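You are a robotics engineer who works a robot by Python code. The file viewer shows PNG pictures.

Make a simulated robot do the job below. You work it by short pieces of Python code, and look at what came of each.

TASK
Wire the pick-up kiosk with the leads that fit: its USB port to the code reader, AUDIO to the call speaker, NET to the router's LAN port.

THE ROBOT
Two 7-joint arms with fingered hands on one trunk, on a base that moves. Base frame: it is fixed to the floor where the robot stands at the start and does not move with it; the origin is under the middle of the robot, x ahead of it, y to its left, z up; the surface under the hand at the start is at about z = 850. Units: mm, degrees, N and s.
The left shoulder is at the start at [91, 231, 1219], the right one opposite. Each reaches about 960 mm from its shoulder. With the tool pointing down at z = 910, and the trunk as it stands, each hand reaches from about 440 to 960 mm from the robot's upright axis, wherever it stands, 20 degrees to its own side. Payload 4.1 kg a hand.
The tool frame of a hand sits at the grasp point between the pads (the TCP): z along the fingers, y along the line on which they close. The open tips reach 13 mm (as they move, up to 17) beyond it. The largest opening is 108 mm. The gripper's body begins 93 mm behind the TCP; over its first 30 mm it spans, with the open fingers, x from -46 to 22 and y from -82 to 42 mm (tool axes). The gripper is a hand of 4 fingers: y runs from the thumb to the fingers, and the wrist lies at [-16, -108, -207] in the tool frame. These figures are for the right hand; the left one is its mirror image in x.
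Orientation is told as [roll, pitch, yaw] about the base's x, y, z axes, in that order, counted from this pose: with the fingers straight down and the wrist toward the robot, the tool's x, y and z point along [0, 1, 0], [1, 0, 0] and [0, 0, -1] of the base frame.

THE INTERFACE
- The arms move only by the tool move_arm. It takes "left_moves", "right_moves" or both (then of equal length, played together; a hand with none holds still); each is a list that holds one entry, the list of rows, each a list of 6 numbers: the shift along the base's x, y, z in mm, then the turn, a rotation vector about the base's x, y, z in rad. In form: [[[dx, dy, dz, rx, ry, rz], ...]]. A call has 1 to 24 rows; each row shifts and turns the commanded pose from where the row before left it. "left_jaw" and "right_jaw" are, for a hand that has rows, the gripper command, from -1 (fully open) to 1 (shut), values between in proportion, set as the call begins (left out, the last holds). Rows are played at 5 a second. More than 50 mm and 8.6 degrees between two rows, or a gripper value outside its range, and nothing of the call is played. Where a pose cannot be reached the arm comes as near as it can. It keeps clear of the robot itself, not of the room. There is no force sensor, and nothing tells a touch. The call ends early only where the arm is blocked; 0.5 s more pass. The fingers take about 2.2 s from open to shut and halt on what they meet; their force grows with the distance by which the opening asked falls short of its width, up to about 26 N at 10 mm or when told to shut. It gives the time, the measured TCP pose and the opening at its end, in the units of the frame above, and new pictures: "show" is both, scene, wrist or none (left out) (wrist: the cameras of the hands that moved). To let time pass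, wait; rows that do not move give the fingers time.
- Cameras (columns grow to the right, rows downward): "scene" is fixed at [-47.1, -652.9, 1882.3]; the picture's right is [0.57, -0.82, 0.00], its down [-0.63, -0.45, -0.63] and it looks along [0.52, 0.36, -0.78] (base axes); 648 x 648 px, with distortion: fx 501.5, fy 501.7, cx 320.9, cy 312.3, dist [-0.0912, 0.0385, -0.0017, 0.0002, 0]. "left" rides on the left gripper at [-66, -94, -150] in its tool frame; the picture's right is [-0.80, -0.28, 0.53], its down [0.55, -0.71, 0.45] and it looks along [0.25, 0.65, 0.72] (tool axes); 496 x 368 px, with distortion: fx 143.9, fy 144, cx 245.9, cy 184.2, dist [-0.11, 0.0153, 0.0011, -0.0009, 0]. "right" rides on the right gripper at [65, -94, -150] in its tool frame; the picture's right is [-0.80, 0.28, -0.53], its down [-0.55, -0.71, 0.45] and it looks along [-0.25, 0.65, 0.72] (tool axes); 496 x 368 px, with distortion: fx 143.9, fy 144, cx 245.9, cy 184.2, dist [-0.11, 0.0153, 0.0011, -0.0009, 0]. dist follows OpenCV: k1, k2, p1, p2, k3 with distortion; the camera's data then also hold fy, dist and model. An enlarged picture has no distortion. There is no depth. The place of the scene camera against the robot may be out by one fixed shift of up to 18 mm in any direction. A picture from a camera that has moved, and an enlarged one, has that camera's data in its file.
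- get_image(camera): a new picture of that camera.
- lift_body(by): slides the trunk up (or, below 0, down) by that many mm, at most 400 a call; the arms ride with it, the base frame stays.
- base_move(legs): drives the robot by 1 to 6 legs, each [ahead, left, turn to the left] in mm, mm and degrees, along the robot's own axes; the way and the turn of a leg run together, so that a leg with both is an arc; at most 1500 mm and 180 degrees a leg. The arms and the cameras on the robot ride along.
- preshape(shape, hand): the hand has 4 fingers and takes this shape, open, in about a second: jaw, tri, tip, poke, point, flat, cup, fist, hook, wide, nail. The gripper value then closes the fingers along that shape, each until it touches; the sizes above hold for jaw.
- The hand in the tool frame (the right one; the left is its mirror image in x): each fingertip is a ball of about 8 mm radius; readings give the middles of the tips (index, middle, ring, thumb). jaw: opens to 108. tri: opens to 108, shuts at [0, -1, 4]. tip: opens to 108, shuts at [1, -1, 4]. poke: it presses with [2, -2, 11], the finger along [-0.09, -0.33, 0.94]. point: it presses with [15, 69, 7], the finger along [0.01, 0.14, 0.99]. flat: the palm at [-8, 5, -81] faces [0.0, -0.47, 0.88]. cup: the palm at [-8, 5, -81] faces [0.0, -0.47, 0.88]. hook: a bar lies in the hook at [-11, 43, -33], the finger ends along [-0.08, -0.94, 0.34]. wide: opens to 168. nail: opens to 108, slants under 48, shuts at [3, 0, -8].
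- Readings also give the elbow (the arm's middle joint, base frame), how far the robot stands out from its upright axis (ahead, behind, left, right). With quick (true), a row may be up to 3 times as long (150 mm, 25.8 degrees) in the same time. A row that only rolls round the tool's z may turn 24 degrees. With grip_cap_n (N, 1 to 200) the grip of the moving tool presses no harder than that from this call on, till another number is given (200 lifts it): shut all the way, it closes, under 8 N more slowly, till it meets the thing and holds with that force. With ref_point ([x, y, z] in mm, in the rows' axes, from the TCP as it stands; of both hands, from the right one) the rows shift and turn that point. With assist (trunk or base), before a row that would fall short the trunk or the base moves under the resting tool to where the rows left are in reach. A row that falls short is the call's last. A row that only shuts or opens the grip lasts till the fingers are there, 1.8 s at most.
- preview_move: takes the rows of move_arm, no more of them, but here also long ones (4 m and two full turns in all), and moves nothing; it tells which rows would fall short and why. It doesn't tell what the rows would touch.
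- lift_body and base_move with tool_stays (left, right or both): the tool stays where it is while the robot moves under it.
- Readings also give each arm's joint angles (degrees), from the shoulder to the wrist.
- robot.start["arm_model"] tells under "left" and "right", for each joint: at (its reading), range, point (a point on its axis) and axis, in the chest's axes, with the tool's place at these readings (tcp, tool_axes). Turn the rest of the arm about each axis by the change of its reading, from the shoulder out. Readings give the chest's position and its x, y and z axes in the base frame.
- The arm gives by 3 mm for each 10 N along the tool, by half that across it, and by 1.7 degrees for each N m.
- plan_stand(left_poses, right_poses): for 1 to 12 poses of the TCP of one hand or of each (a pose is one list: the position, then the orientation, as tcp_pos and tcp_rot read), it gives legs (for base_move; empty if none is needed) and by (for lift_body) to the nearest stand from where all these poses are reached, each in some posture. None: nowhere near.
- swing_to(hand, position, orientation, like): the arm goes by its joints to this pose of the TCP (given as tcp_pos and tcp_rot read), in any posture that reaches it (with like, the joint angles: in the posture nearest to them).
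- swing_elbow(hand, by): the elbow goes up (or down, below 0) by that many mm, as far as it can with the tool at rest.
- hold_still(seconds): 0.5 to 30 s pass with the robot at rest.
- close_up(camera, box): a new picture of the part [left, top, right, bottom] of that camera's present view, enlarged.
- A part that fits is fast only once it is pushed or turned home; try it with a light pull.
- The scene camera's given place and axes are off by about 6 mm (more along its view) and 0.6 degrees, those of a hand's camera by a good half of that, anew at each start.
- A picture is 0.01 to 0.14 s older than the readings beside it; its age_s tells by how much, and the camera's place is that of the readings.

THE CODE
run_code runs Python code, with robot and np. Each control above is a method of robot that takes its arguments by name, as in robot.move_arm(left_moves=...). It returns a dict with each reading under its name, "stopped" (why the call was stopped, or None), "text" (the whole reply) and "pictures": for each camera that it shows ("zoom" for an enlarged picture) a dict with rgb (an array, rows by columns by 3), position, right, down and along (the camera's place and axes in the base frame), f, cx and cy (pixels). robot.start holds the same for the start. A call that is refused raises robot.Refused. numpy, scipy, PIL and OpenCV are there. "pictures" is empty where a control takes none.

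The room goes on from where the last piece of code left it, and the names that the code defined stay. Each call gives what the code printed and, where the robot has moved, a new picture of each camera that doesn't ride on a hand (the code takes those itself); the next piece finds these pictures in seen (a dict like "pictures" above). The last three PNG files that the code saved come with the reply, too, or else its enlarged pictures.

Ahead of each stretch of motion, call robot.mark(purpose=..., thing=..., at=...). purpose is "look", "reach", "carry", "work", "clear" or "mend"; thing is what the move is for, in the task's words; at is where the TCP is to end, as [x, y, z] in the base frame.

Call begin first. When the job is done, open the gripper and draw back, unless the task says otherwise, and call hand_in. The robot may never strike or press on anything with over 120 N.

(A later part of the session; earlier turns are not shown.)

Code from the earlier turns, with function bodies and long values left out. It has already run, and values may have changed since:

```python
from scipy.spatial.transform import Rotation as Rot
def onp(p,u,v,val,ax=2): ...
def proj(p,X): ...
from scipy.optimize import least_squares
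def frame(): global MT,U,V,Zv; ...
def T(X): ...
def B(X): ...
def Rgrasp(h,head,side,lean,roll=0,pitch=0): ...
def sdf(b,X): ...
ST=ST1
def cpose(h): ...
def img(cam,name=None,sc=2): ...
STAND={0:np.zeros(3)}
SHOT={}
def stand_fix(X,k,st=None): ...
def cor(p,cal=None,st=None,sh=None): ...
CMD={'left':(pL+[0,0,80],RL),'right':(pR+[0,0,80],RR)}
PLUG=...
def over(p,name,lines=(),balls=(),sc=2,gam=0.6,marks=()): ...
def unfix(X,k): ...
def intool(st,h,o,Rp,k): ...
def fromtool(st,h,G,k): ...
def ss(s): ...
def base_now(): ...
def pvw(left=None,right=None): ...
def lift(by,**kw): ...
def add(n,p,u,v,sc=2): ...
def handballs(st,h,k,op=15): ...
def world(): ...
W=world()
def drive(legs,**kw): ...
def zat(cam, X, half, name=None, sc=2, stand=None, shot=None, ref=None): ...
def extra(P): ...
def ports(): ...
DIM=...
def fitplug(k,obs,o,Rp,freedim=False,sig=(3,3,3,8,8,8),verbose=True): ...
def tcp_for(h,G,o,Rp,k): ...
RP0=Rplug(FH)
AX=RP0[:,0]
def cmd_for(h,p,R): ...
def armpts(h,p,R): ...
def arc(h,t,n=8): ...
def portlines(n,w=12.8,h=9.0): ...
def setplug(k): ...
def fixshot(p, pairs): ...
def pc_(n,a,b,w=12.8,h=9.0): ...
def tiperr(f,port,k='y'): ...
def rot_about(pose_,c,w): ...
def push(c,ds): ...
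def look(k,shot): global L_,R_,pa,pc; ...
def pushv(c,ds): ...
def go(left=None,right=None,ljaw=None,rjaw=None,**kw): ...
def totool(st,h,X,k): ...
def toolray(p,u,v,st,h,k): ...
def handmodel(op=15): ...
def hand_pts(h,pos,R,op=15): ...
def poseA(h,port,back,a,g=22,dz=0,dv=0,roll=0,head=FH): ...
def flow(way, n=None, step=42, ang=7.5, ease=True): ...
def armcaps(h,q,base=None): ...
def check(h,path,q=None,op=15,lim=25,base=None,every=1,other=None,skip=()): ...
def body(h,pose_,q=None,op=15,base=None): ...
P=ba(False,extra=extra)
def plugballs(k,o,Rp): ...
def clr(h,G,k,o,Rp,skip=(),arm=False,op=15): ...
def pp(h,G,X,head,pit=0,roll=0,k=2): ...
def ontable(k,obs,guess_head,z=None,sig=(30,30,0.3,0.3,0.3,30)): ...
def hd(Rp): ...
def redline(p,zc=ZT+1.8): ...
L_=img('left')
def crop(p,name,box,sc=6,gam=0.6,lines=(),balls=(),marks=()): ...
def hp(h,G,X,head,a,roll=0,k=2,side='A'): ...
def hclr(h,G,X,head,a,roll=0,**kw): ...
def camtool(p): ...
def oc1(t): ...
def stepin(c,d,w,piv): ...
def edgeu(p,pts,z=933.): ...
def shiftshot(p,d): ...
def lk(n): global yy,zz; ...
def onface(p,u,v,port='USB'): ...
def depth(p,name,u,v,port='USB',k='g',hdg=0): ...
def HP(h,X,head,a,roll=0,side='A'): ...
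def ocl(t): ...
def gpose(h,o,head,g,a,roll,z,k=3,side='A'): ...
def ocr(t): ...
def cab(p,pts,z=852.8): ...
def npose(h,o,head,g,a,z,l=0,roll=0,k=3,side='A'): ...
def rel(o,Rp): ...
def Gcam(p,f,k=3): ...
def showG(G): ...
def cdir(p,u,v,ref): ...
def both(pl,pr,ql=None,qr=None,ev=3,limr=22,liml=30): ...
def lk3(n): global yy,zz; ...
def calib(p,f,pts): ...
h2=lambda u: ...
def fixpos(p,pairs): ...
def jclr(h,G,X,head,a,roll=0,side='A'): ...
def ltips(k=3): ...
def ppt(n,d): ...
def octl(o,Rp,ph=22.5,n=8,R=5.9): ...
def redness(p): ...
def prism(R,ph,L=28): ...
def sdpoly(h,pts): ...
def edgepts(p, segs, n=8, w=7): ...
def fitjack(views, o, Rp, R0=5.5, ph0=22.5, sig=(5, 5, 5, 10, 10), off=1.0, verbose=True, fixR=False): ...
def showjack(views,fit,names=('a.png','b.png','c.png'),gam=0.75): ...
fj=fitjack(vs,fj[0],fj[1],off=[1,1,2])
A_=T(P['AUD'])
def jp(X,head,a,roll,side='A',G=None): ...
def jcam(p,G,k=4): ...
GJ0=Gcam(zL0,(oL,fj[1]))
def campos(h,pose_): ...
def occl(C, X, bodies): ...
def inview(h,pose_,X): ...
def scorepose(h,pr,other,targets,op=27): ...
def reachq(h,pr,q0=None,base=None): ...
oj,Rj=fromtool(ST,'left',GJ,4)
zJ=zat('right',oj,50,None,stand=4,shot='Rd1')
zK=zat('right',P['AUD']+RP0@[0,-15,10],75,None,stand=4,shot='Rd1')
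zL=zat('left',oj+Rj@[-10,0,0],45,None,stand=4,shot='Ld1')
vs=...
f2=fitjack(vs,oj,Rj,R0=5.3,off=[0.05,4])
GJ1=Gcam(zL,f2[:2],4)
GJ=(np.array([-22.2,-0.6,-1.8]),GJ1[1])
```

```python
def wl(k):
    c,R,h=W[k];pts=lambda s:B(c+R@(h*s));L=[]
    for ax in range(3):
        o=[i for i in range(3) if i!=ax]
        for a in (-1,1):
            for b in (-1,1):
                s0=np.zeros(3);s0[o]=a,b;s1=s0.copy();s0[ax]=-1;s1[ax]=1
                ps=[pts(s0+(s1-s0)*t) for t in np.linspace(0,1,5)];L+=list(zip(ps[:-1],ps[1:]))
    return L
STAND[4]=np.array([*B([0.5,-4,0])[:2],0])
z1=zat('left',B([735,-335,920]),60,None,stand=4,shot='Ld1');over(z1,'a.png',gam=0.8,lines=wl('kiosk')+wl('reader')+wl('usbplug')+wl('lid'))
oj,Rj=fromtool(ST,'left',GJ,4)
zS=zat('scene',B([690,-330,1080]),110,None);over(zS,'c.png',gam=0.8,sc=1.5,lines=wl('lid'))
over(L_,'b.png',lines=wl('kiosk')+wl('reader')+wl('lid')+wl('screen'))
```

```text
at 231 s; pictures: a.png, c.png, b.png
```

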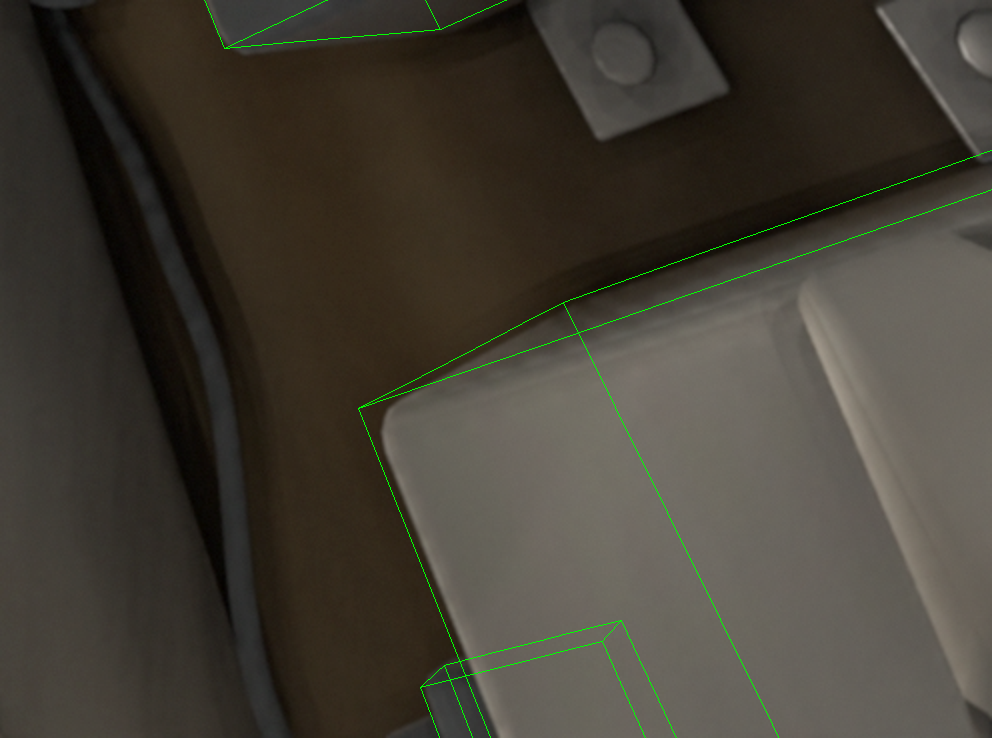

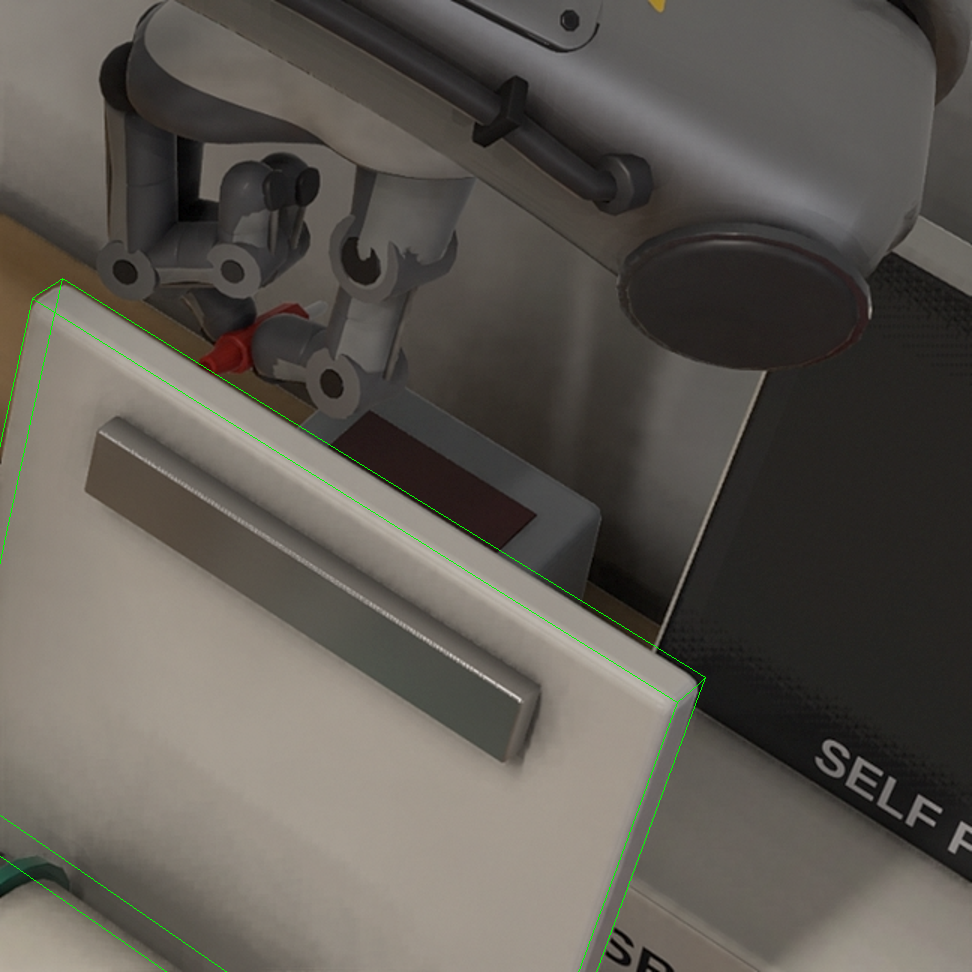

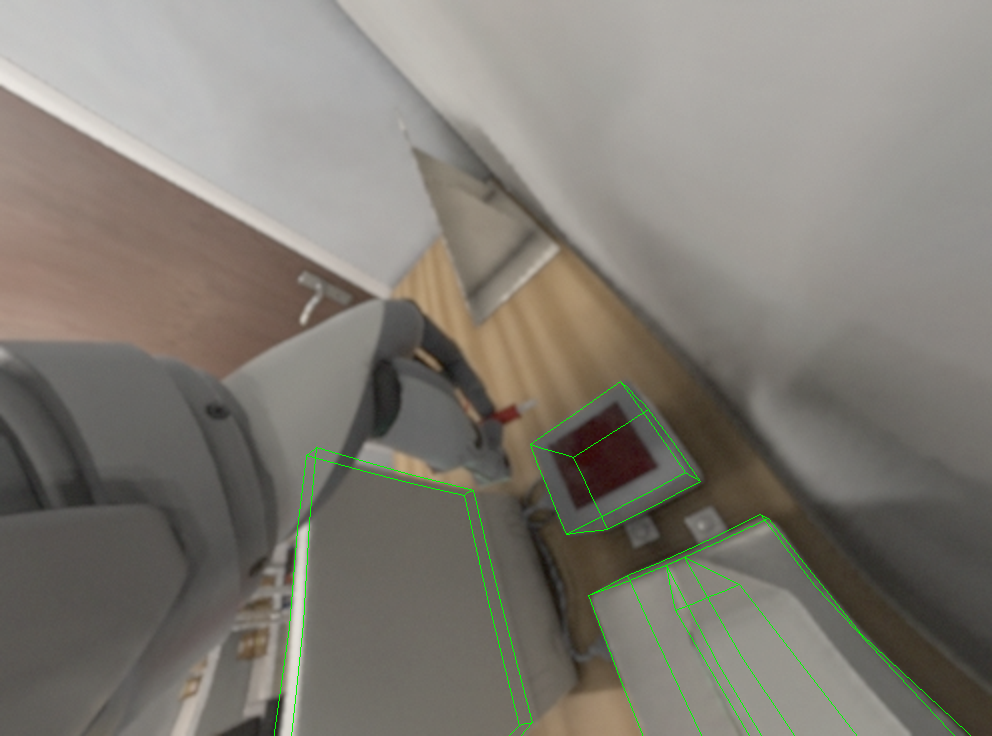

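```python
STAND[4]=np.array([*B([0.4,-3.5,0])[:2],0])
def uf(pose_,k=4): return (unfix(pose_[0],k),pose_[1])
wayW=[HP('left',(738,-380,1007),1,8,3),HP('left',(724,-450,1003),2,4,6),jp(A_+[-17,-12,78],3,0,9),jp(A_+[-22,-9,40],3,-3,10.5),jp(A_+[-21,-4,8],3,-4.5,11)]
c0=(stand_fix(CMD['left'][0],4)[0],CMD['left'][1])
pw=flow([c0]+wayW,n=22,step=36)
check('left',pw,lim=16,op=15)
for p_,R_l in pw[12:]: 
    o=p_+R_l@GJ[0];tipp=o+R_l@GJ[1]@[14,0,0];print('tip',T(tipp).round(1),'kiosk clr',sdf(W['kiosk'],T(tipp)[None]).round(1))
pl=[uf(x) for x in pw]
pvw(left=pl)
```

```text
0 [ 742. -242. 1007.] q [  91.   32. -111.   75.   92.  -92.  144.] e 0.0 []
1 [ 743. -254. 1007.] q [  93.   30. -113.   74.   94.  -91.  145.] e 0.0 []
2 [ 744. -268. 1007.] q [  94.   28. -114.   73.   96.  -91.  145.] e 0.0 []
3 [ 744. -282. 1007.] q [  94.   26. -115.   71.   97.  -91.  146.] e 0.0 []
4 [ 743. -298. 1007.] q [  95.   24. -115.   70.   99.  -91.  146.] e 0.0 []
5 [ 743. -314. 1007.] q [  96.   22. -116.   68.  101.  -91.  146.] e 0.0 []
6 [ 742. -331. 1007.] q [  96.   19. -117.   66.  102.  -91.  147.] e 0.0 []
7 [ 741. -349. 1007.] q [  97.   17. -118.   64.  104.  -91.  147.] e 0.0 []
8 [ 739. -367. 1007.] q [  97.   14. -118.   62.  106.  -92.  147.] e 0.0 []
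9 [ 737. -386. 1007.] q [  98.   11. -119.   60.  107.  -92.  148.] e 0.0 []
10 [ 736. -409. 1006.] q [  98.    7. -120.   57.  108.  -93.  148.] e 0.0 []
11 [ 733. -432. 1005.] q [  98.    4. -120.   53.  110.  -94.  149.] e 0.0 []
12 [ 728. -447. 1004.] q [  99.    1. -121.   52.  111.  -94.  151.] e 0.0 []
13 [ 718. -450. 1001.] q [ 100.    1. -123.   56.  112.  -93.  154.] e 0.0 []
14 [ 703. -451.  989.] q [ 102.    0. -127.   61.  115.  -89.  158.] e 0.0 []
15 [ 689. -451.  974.] q [ 104.   -2. -131.   64.  118.  -86.  162.] e 0.0 []
16 [ 684. -450.  960.] q [ 103.   -3. -133.   64.  118.  -84.  164.] e 0.0 ['lid:mid=14']
17 [ 681. -449.  944.] q [ 102.   -4. -134.   64.  117.  -83.  165.] e 0.0 ['lid:mid=14']
18 [ 680. -447.  929.] q [ 100.   -5. -135.   63.  116.  -82.  167.] e 0.0 ['lid:mid=13']
19 [ 680. -446.  916.] q [  98.   -6. -135.   62.  114.  -82.  168.] e 0.0 ['lid:mid=12']
20 [ 680. -444.  905.] q [  97.   -6. -135.   61.  112.  -82.  169.] e 0.0 ['lid:mid=12']
21 [ 681. -442.  894.] q [  95.   -6. -135.   60.  111.  -83.  169.] e 0.0 ['prn:ring=15', 'lid:ring=11', 'netplug:thP=15']
tip [ 763.7 -447.2 1001.3] kiosk clr [67.3]
tip [ 754.5 -450.1  998.6] kiosk clr [64.6]
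tip [ 738.7 -450.5  988. ] kiosk clr [54.]
tip [ 724.9 -450.2  973.8] kiosk clr [39.8]
tip [ 719.8 -449.2  960.3] kiosk clr [26.6]
tip [ 717.4 -448.2  945.5] kiosk clr [13.3]
tip [ 716.2 -447.   931.2] kiosk clr [7.8]
tip [ 716.1 -445.4  918.5] kiosk clr [7.9]
tip [ 716.4 -443.6  907.1] kiosk clr [7.6]
tip [ 717.2 -441.8  897.3] kiosk clr [6.8]
left_moves max step 23.3 1.7
every row is in reach
at 231 s; pictures: scene
```

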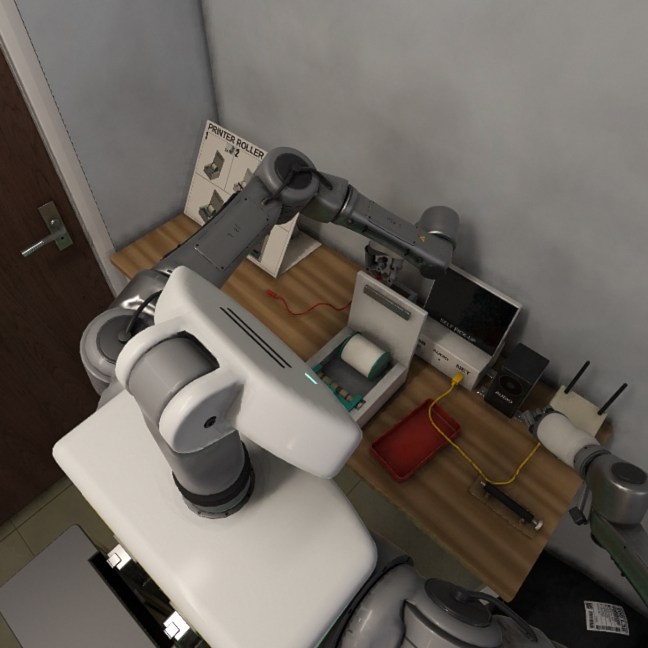

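```python
robot.mark(purpose='carry',thing='audio lead: jack for the kiosk AUDIO port',at=[float(x) for x in pl[-1][0]])
r=go(left=pl)
look(4,'d2')
oj,Rj=fromtool(ST,'left',GJ,4);print(T(oj))
zR=zat('right',P['AUD']+RP0@[-15,0,5],45,None,stand=4,shot='Rd2');zL=zat('left',P['AUD']+RP0@[-15,0,5],55,None,stand=4,shot='Ld2')
over(zR,'a.png',gam=0.8,marks=[P['AUD']]);over(zL,'b.png',gam=0.8,lines=octl(*jcam(zL,GJ1),f2[2],8,f2[3]));over(L_,'c.png')
```

```text
err left [ 1.5  -1.27  1.52] [-0.27  0.41  0.58]
t=235.8 stopped=None base=[-19.3, -483.9, -6.3] chestz=1333.3
 left: T=[ 682.28 -439.65  896.  ] rot=[-4.1, -10.7, 86.3] w=4.3 nail q=[83.8, 3.1, -111.5, 63.3, 86.0, -99.1, 172.7] el=[ 491. -344. 1267.] tips=[-3.5, 8.8, -7.9],[-1.8, -8.9, -8.9]
 right: T=[ 676.81 -709.87  964.8 ] rot=[-39.8, -11.9, 82.4] w=27.2 nail q=[38.2, 68.0, -71.1, 99.5, -20.1, 8.6, 37.3] el=[  302. -1044.  1226.] tips=[1.0, 21.0, -7.7],[-0.8, -21.5, -9.2]
 >> ["left joints allow a turn about the tool's z of: [250.0, 0.0]"]
[ 704.73 -443.03  899.21]
at 236 s; pictures: scene, a.png, b.png, c.png
```

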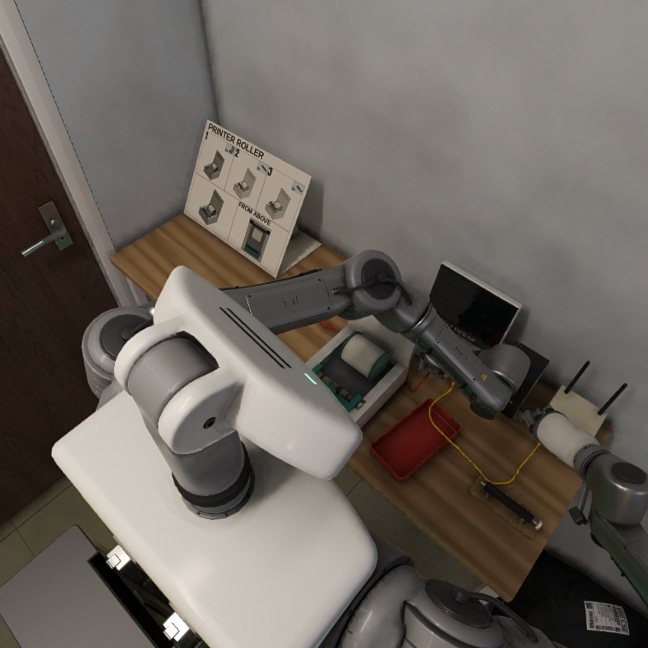

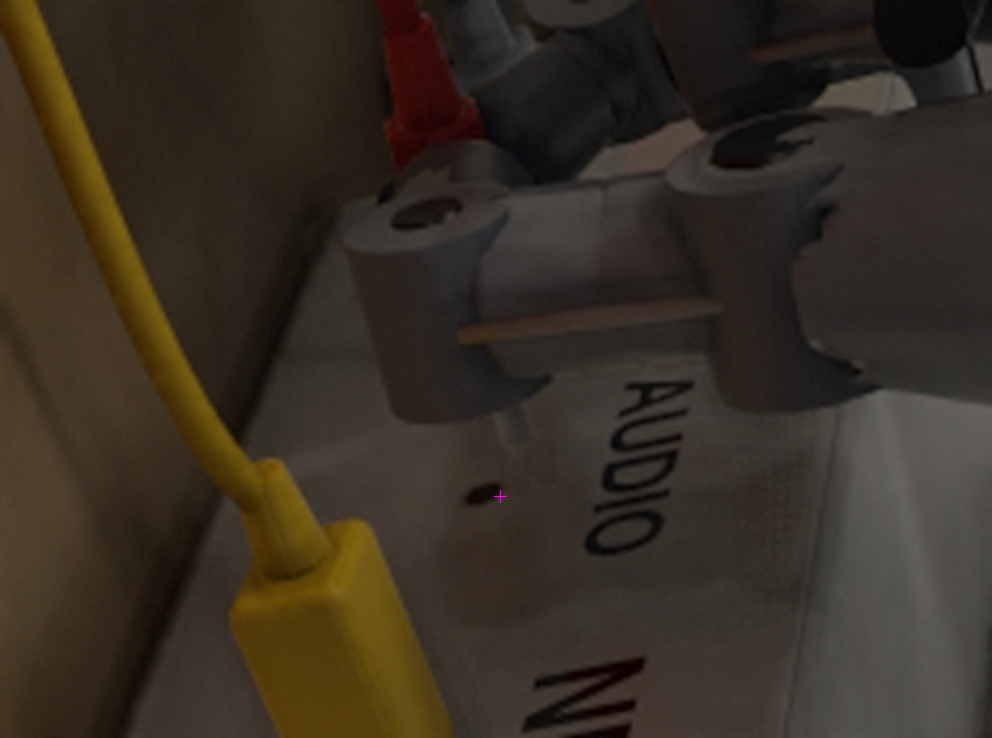

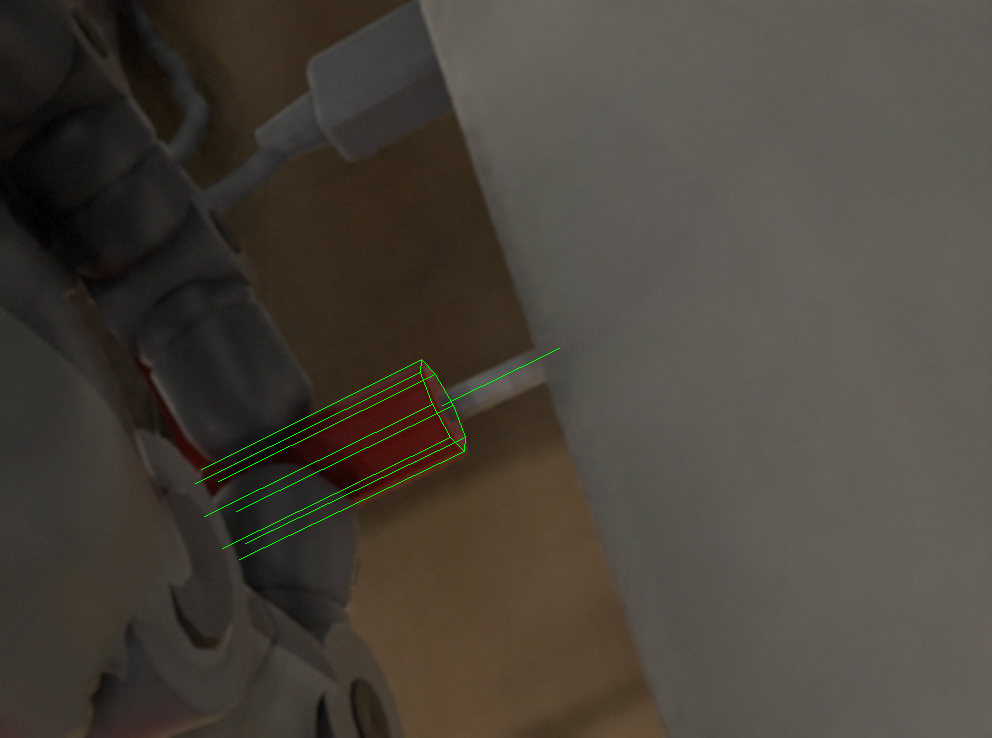

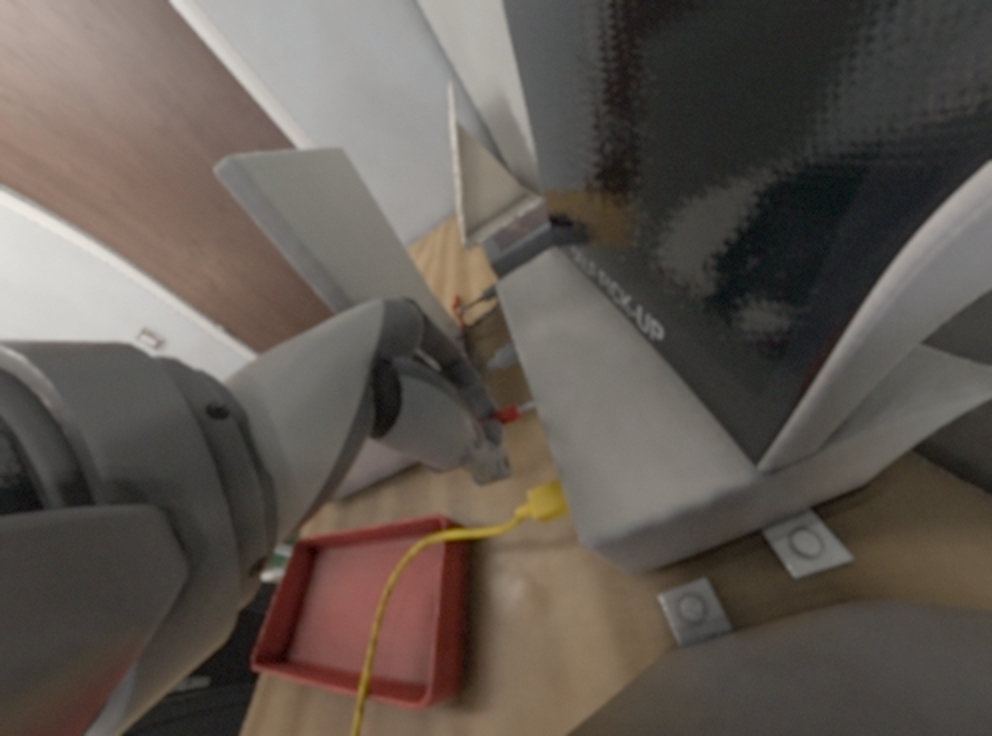

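```python
def stack(cam,X,half,stand,shot,n=3,ref=None):
    ref=ref or img(cam);zs=[zat(cam,X,half,None,stand=stand,shot=shot,ref=ref) for i in range(n)];z=zs[0];z['rgb']=np.mean([x['rgb'].astype(float) for x in zs],0);return z
def enh(p,name,lo=1,hi=99.5,sc=2,**kw):
    q=dict(p);a=p['rgb'].astype(float);l,h=np.percentile(a,[lo,hi]);q['rgb']=np.clip((a-l)/(h-l),0,1)*255;over(q,name,sc=sc,gam=kw.pop('gam',0.9),**kw)
zRn=stack('right',P['NET']+RP0@[-12,0,15],45,4,'Rd2');zLn=stack('left',P['NET']+RP0@[-15,-5,15],50,4,'Ld2')
zRp=stack('right',P['AUD']+RP0@[-6,0,3],22,4,'Rd2')
enh(zRn,'a.png',lines=wl('netplug'));enh(zLn,'b.png',lines=wl('netplug'));enh(zRp,'c.png')
print(DIM,PLUG)
```

```text
{'y': array([27.56, 15.3 , 12.32, 11.47, 11.88,  7.67,  9.76]), 'g': array([27.41, 15.29,  8.93,  8.21, 11.78,  4.48, 10.  ]), 'r': array([28. , 11. , 11. , 12. ,  3.5,  3.5, 10. ])} {'y': {'L': np.float64(27.558907985843724), 'W': np.float64(15.302913934233867), 'H': np.float64(12.316475973362348), 'tl': np.float64(11.470570364514305), 'tw': np.float64(11.882158142798085), 'th': np.float64(7.674197733631914)}, 'g': {'L': np.float64(27.414847031608755), 'W': np.float64(15.288022808861383), 'H': np.float64(8.933551187405861), 'tl': np.float64(8.210281549955301), 'tw': np.float64(11.78085351933375), 'th': np.float64(4.4765417194232455)}, 'r': {'L': 28, 'W': 11, 'H': 11, 'tl': 14, 'tw': 3.5, 'th': 3.5}}
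at 236 s; pictures: a.png, b.png, c.png
```

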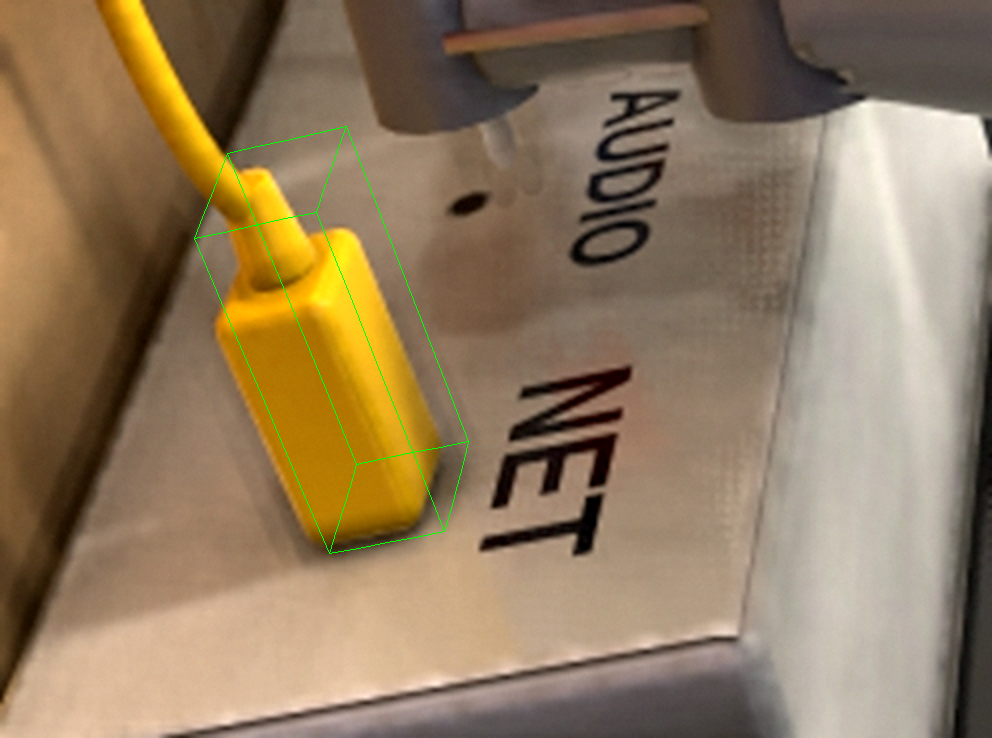

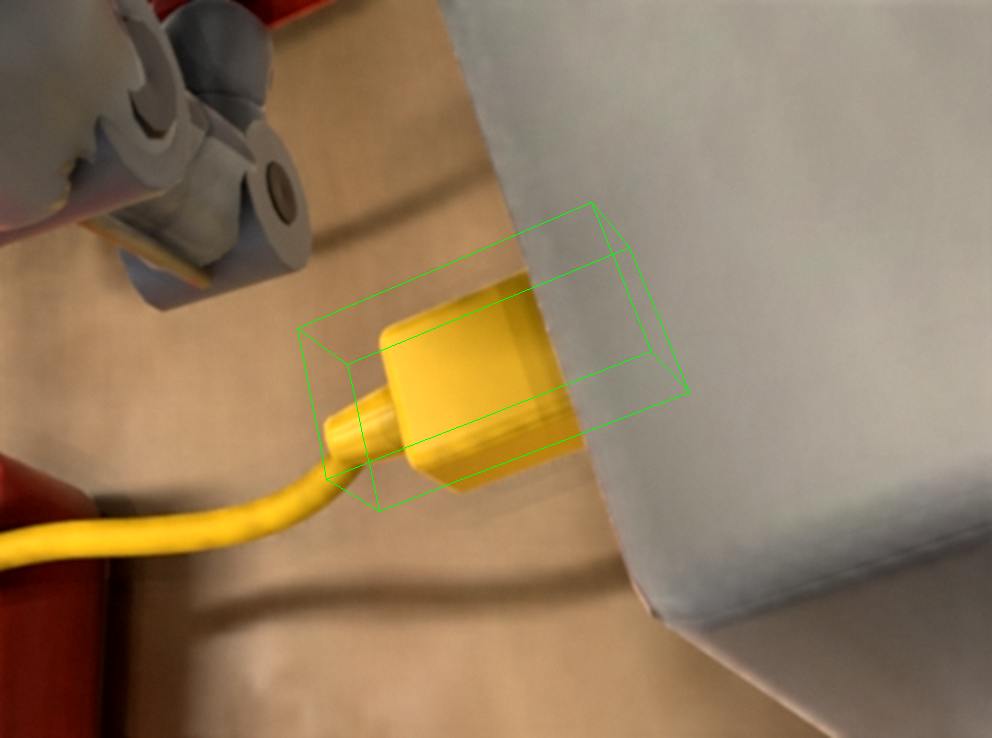

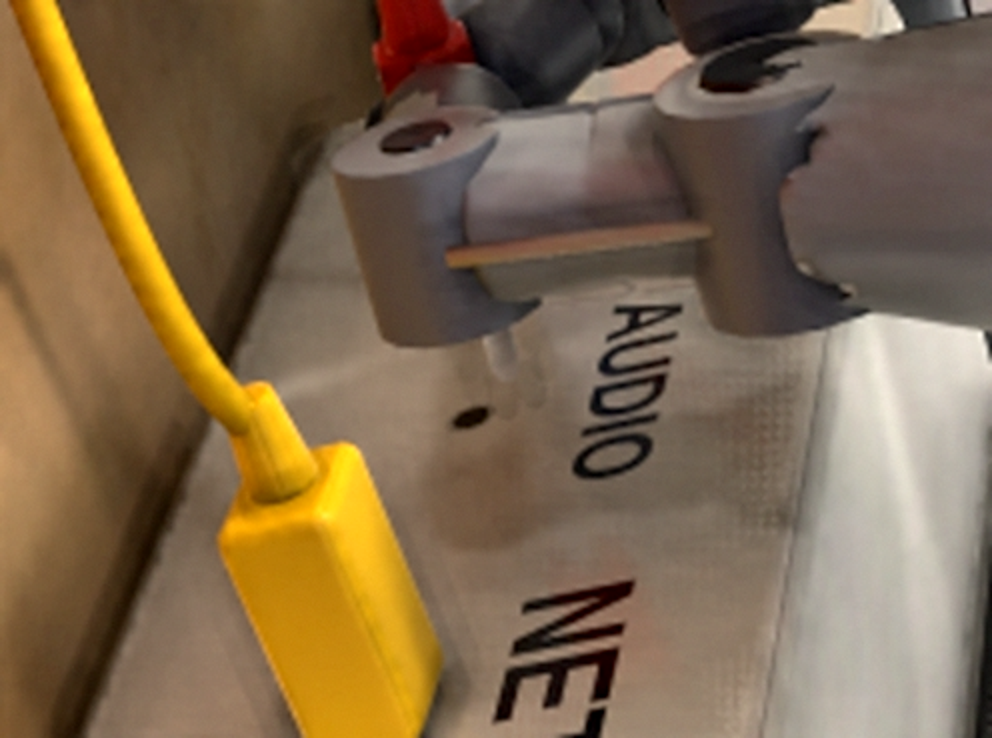

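```python
def plugpt(port,k,n): return P[port]+RP0@(np.array([-0.2,0,0])+ppt(n,DIM[k]))
def regshot(pairs,edges=(),sp=2.0,sr=0.2,verbose=True):
    # pairs: (p,X,u,v,sig); edges: (p,u,v) on kiosk's top front edge
    k=pairs[0][0]['shot'];
    def f(x):
        sh=dict(SHOT);sh[k]=x;res=[x/[sp,sp,sp,sr,sr,sr]];Q={}
        for p,X,u,v,sg in pairs:
            q=Q.setdefault(id(p),None) or cor(p,sh=sh);Q[id(p)]=q;res.append((proj(q,X)[0]-[h2(u),h2(v)])*np.linalg.norm(X-q['position'])/q['f']/sg)
        for p,u,v in edges:
            q=cor(p,sh=sh);res.append([((RP0.T@(onp(q,h2(u),h2(v),933.)-P['USB']))[0]-0.54)/0.25])
        return np.concatenate(res)
    s=least_squares(f,np.zeros(6),loss='soft_l1');SHOT[k]=s.x
    if verbose: print(k,s.x.round(2),'res',s.fun[6:].round(1))
regshot([(zRn,P['AUD'],467,203,0.1)]+[(zRn,plugpt('NET','y',n),u,v,0.5) for n,u,v in (('r-t',325,305),('r+t',350,232),('r-b',220,325),('rel',246,190),('f-t',415,527),('f-b',322,543))])
regshot([(zLn,plugpt('NET','y',n),u,v,0.4) for n,u,v in (('r+t',383,335),('r-t',412,462),('r-b',455,489),('rel',335,443))]+[(zL,plugpt('USB','g',n),u,v,0.4) for n,u,v in (('r+t',310,63),('r-t',332,128),('r-b',350,158),('rel',263,143))],edges=[(zL,421,0),(zL,533,330),(zL,667,735),(zLn,441,0),(zLn,650,610)])
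oL_,RL_=jcam(zL,GJ1)
vs=[(zL,edgepts(zL,[(320,411,415,364),(372,496,460,452)]),[('f0',443,406)]),
    (zR,np.zeros((0,2)),[('tc',516,443),('rel',405,22),('r0',432,122)])]
f3=fitjack(vs,oj,Rj,R0=5.39,ph0=24.7,off=[0.1,0.1],fixR=True);showjack(vs,f3)
def relport(o,Rp,port='AUD'):
    t=o+Rp@[14,0,0];e=Rot.from_matrix(RP0.T@Rp).as_euler('xyz',degrees=True);print('face',(RP0.T@(o-P[port])).round(2),'tip',(RP0.T@(t-P[port])).round(2),'pitch %.1f head %.1f'%(-e[1],e[2]))
relport(*f3[:2]);showG(Gcam(zL,f3[:2],4))
```

```text
Rd2 [ 2.43 -3.34  1.43 -0.42 -0.05  0.05] res [-0.3  0.7  0.5 -0.7  0.5 -0.9  0.3 -0.2  1.  -0.8  0.5 -1.  -1.3 -0.2]
Ld2 [ 0.27 -0.89  4.31  0.02  0.05 -0.1 ] res [-0.4 -1.9  0.3  0.1  0.6  1.1  1.2 -0.8 -1.  -0.5 -3.4 -0.9  0.4  1.3  0.8  1.2 -0.4  0.  -0.4  0.4  1.4]
jack at [ 704.74 -442.39  898.68] pitch(up) -5.7 head 2.1 ph 12.6 R 5.39 offs [-0.05 -0.02 -0.02  0.05] rms 1.39
face [-19.43  -4.56   8.84] tip [-5.51 -3.92  7.45] pitch -5.7 head 2.6
G [-22.7   1.3  -0.1] a0 -9.5 yaw -2.3 roll -0.2
at 236 s; pictures: a.png, b.png
```

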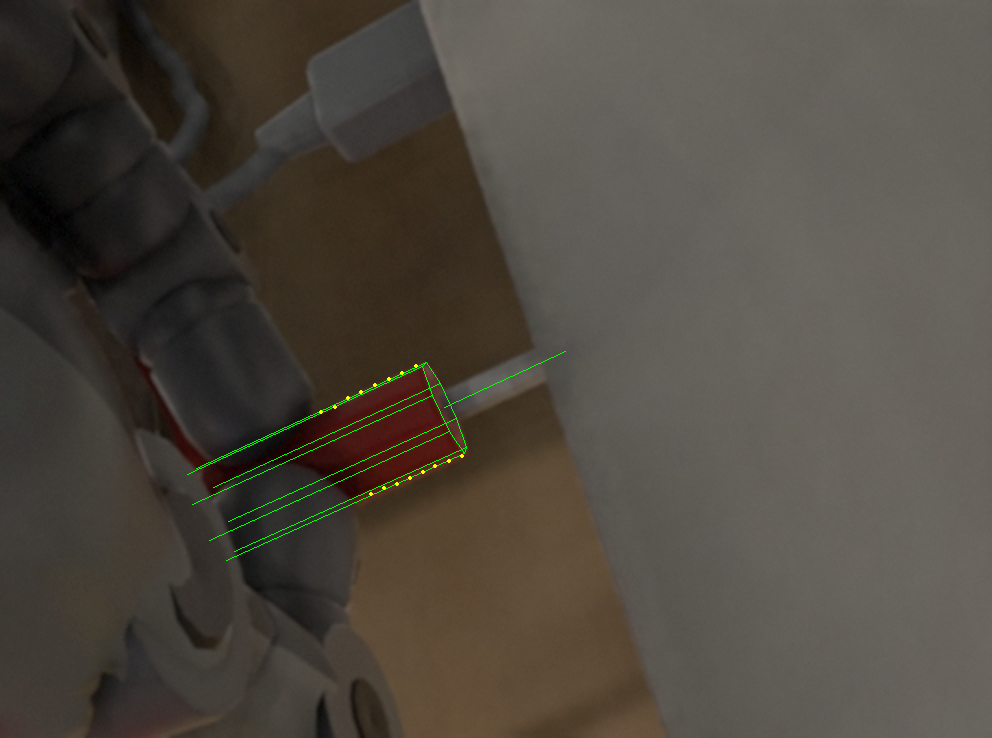

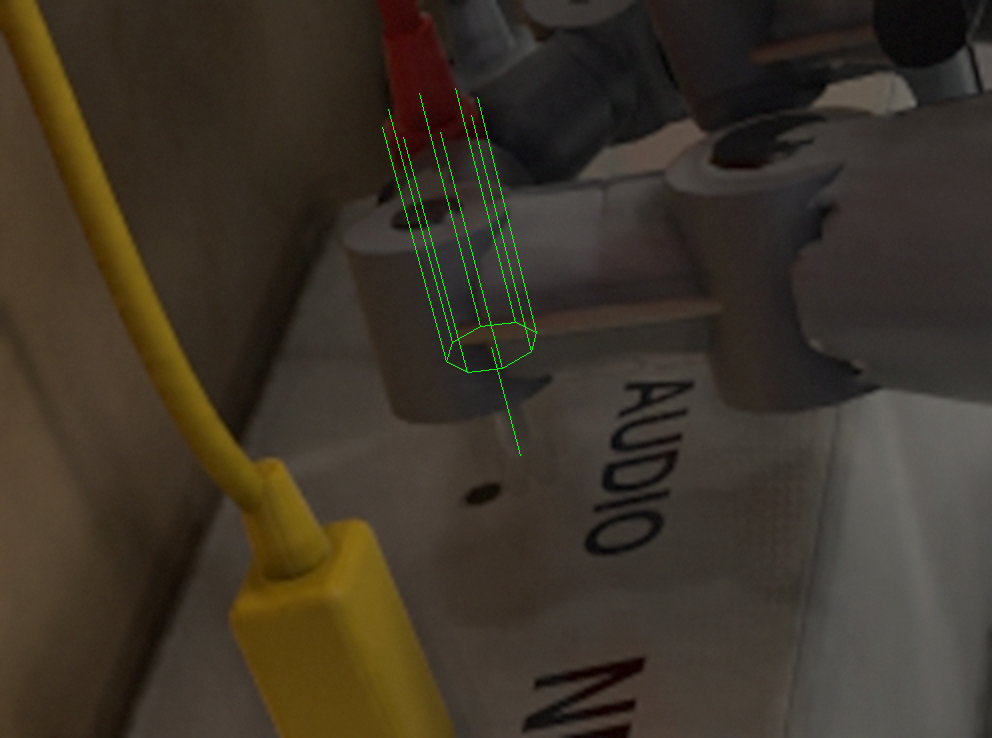

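```python
tipW=f3[0]+f3[1]@[14,0,0]
c=CMD['left'];tg_=stepin(c,(3.0,3.9,-7.45),(0,-3.5,-2.0),unfix(tipW,4))
# where the hand truly ends
Gt=intool(ST,'left',f3[0],f3[1],4);tw=(stand_fix(cpose('left')[0],4)[0]+tg_[0]-c[0],tg_[1]@c[1].T@cpose('left')[1])
check('left',[tw],lim=16)
pl=flow([c,tg_],n=4);pvw(left=pl)
robot.mark(purpose='carry',thing='audio lead: jack for the kiosk AUDIO port',at=[float(x) for x in tg_[0]])
r=go(left=pl)
look(4,'d3')
zR=stack('right',P['AUD']+RP0@[-15,-20,5],45,4,'Rd3');zL=stack('left',P['AUD']+RP0@[-15,0,5],55,4,'Ld3');zLn=stack('left',P['NET']+RP0@[-15,-5,15],50,4,'Ld3')
enh(zR,'a.png');enh(zL,'b.png',gam=0.75);enh(zLn,'c.png')
```

```text
0 [ 686. -438.  886.] q [  69.    5.  -91.   62.   57. -112.  168.] e 0.0 ['prn:ring=8', 'lid:ring=7', 'spk:cam=14', 'netplug:thP=14']
left_moves max step 3.3 1.2
every row is in reach
 err left [-0.51 -1.44  1.85] [-0.22  0.08  0.54]
t=237.3 stopped=None base=[-19.3, -483.9, -6.3] chestz=1335.0
 left: T=[ 683.57 -434.65  886.6 ] rot=[-8.0, -10.6, 85.0] w=4.3 nail q=[74.4, 6.4, -99.8, 66.4, 67.2, -107.0, 173.7] el=[ 486. -309. 1218.] tips=[-3.5, 8.8, -7.9],[-1.8, -8.9, -8.9]
 right: T=[ 676.81 -709.87  964.8 ] rot=[-39.8, -11.9, 82.4] w=27.2 nail q=[38.1, 67.9, -71.0, 99.4, -20.0, 8.6, 37.2] el=[  304. -1045.  1226.] tips=[1.0, 21.0, -7.7],[-0.8, -21.5, -9.2]
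 >> ["left joints allow a turn about the tool's z of: [260.0, -10.0]"]
at 237 s; pictures: scene, a.png, b.png, c.png
```

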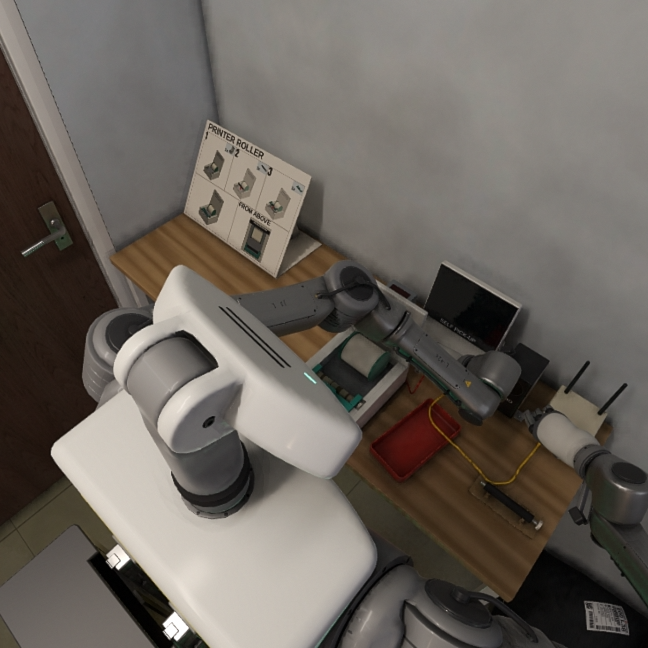

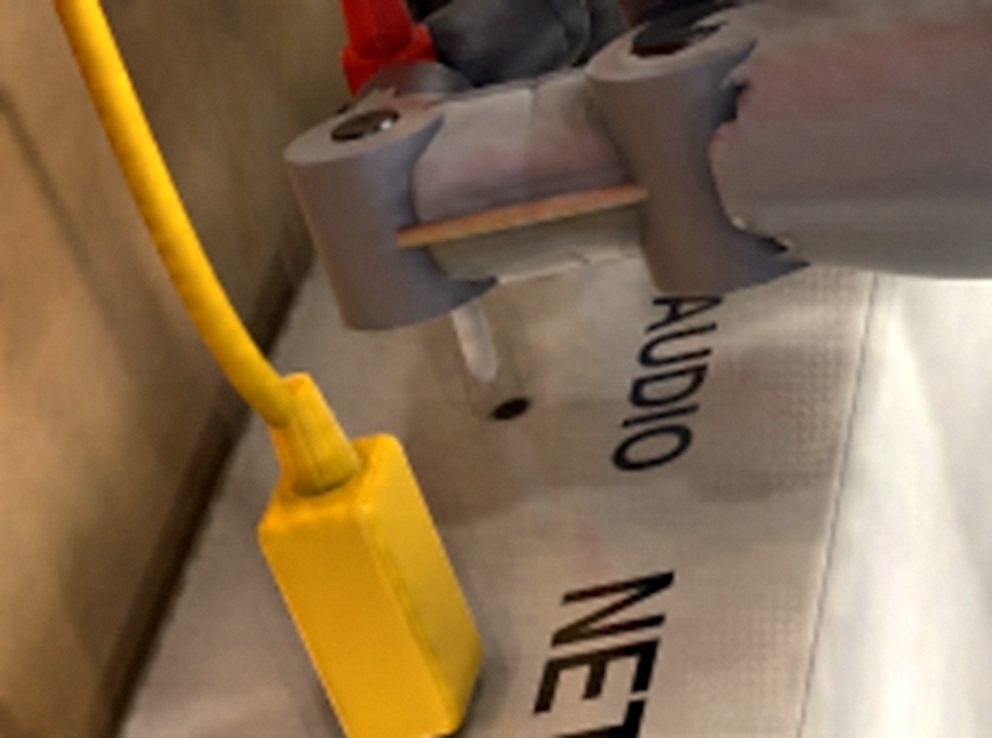

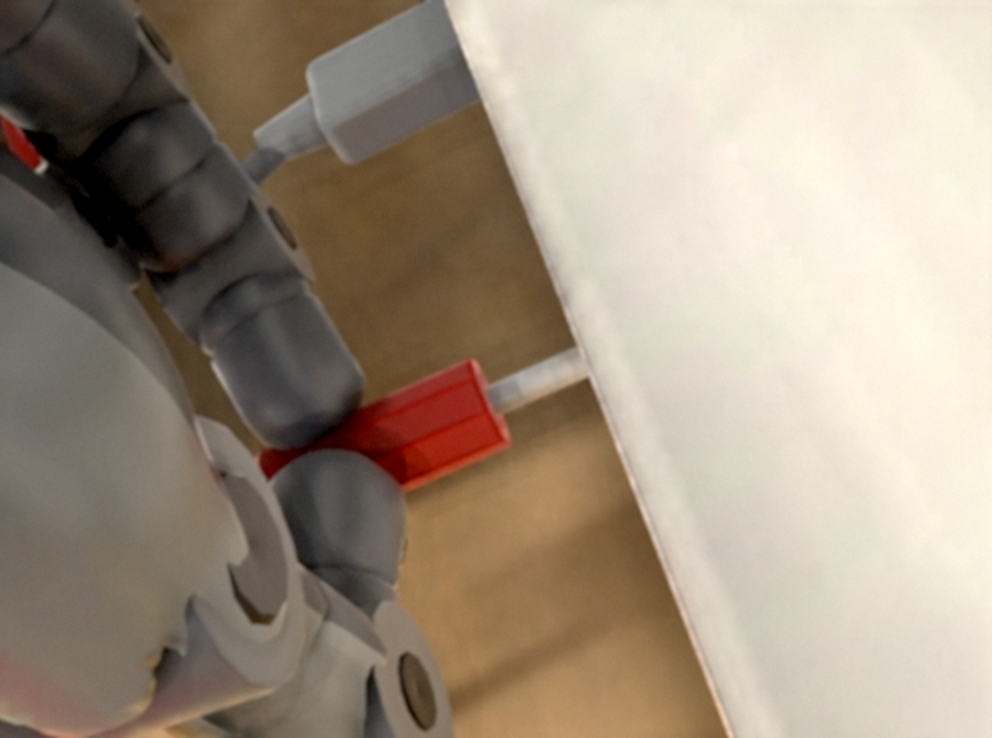

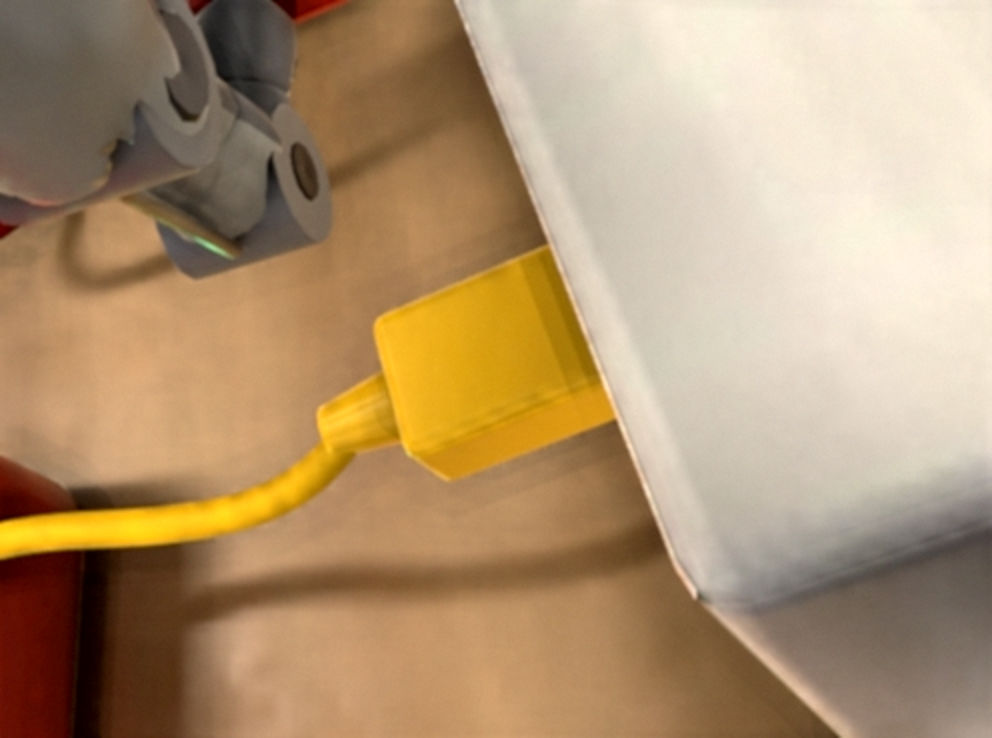

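```python
SHOT['Rd3']=SHOT['Rd2'].copy()
regshot([(zR,P['AUD'],510,408,0.1)]+[(zR,plugpt('NET','y',n),u,v,0.5) for n,u,v in (('r-t',367,510),('r+t',392,437),('r-b',262,530),('rel',288,395))])
regshot([(zLn,plugpt('NET','y',n),u,v,0.4) for n,u,v in (('r+t',378,322),('r-t',410,452),('r-b',447,476),('rel',328,430))]+[(zL,plugpt('USB','g',n),u,v,0.4) for n,u,v in (('r+t',309,66),('r-t',331,130),('r-b',348,160),('rel',261,146))],edges=[(zL,443,0),(zL,580,348),(zL,728,735),(zLn,455,0),(zLn,670,555)])
oj,Rj=fromtool(ST,'left',Gt,4);relport(oj,Rj)
vs=[(zL,edgepts(zL,[(370,402,465,363),(415,486,505,445)]),[('f0',491,400)]),
    (zR,np.zeros((0,2)),[('tc',484,370),('r0',388,52)])]
f4=fitjack(vs,oj,Rj,R0=5.39,ph0=24.7,off=[0.1,0.1],fixR=True);showjack(vs,f4)
relport(*f4[:2]);showG(Gcam(zL,f4[:2],4))
print(robot.preview_move(left_moves=[[[*(AX*4),0,0,0]]*5])['text'])
```

```text
Rd3 [ 2.68 -2.53  1.13 -0.32 -0.1   0.02] res [-0.4  0.6  0.6 -1.1  0.6 -1.2  0.5 -0.6  1.1 -1.1]
Ld3 [ 0.46 -1.33  2.66 -0.23 -0.16  0.05] res [-1.  -1.2 -0.7 -0.5 -0.2  1.4  0.7 -0.1 -1.   0.3 -3.3 -0.8  0.1  1.8  0.8  0.9 -1.1 -0.1 -0.3 -0.3  0. ]
face [-18.4   -0.33   0.91] tip [-4.41 -0.18  0.46] pitch -1.8 head 0.6
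jack at [ 707.27 -436.6   889.03] pitch(up) -4.6 head 1.9 ph 13.7 R 5.39 offs [-0.21 -0.03 -0.04  0.14] rms 0.9
face [-16.95   1.25  -0.81] tip [-3.01  1.83 -1.92] pitch -4.6 head 2.4
G [-22.6   0.1   0. ] a0 -12.5 yaw -1.0 roll -0.4
every row is in reach
left fingertips at the last pose, as now bent (base frame): [[646.0, -512.0, 895.0], [625.0, -531.0, 945.0], [606.0, -532.0, 950.0], [644.0, -530.0, 893.0]]
at 237 s; pictures: scene, a.png, b.png
```

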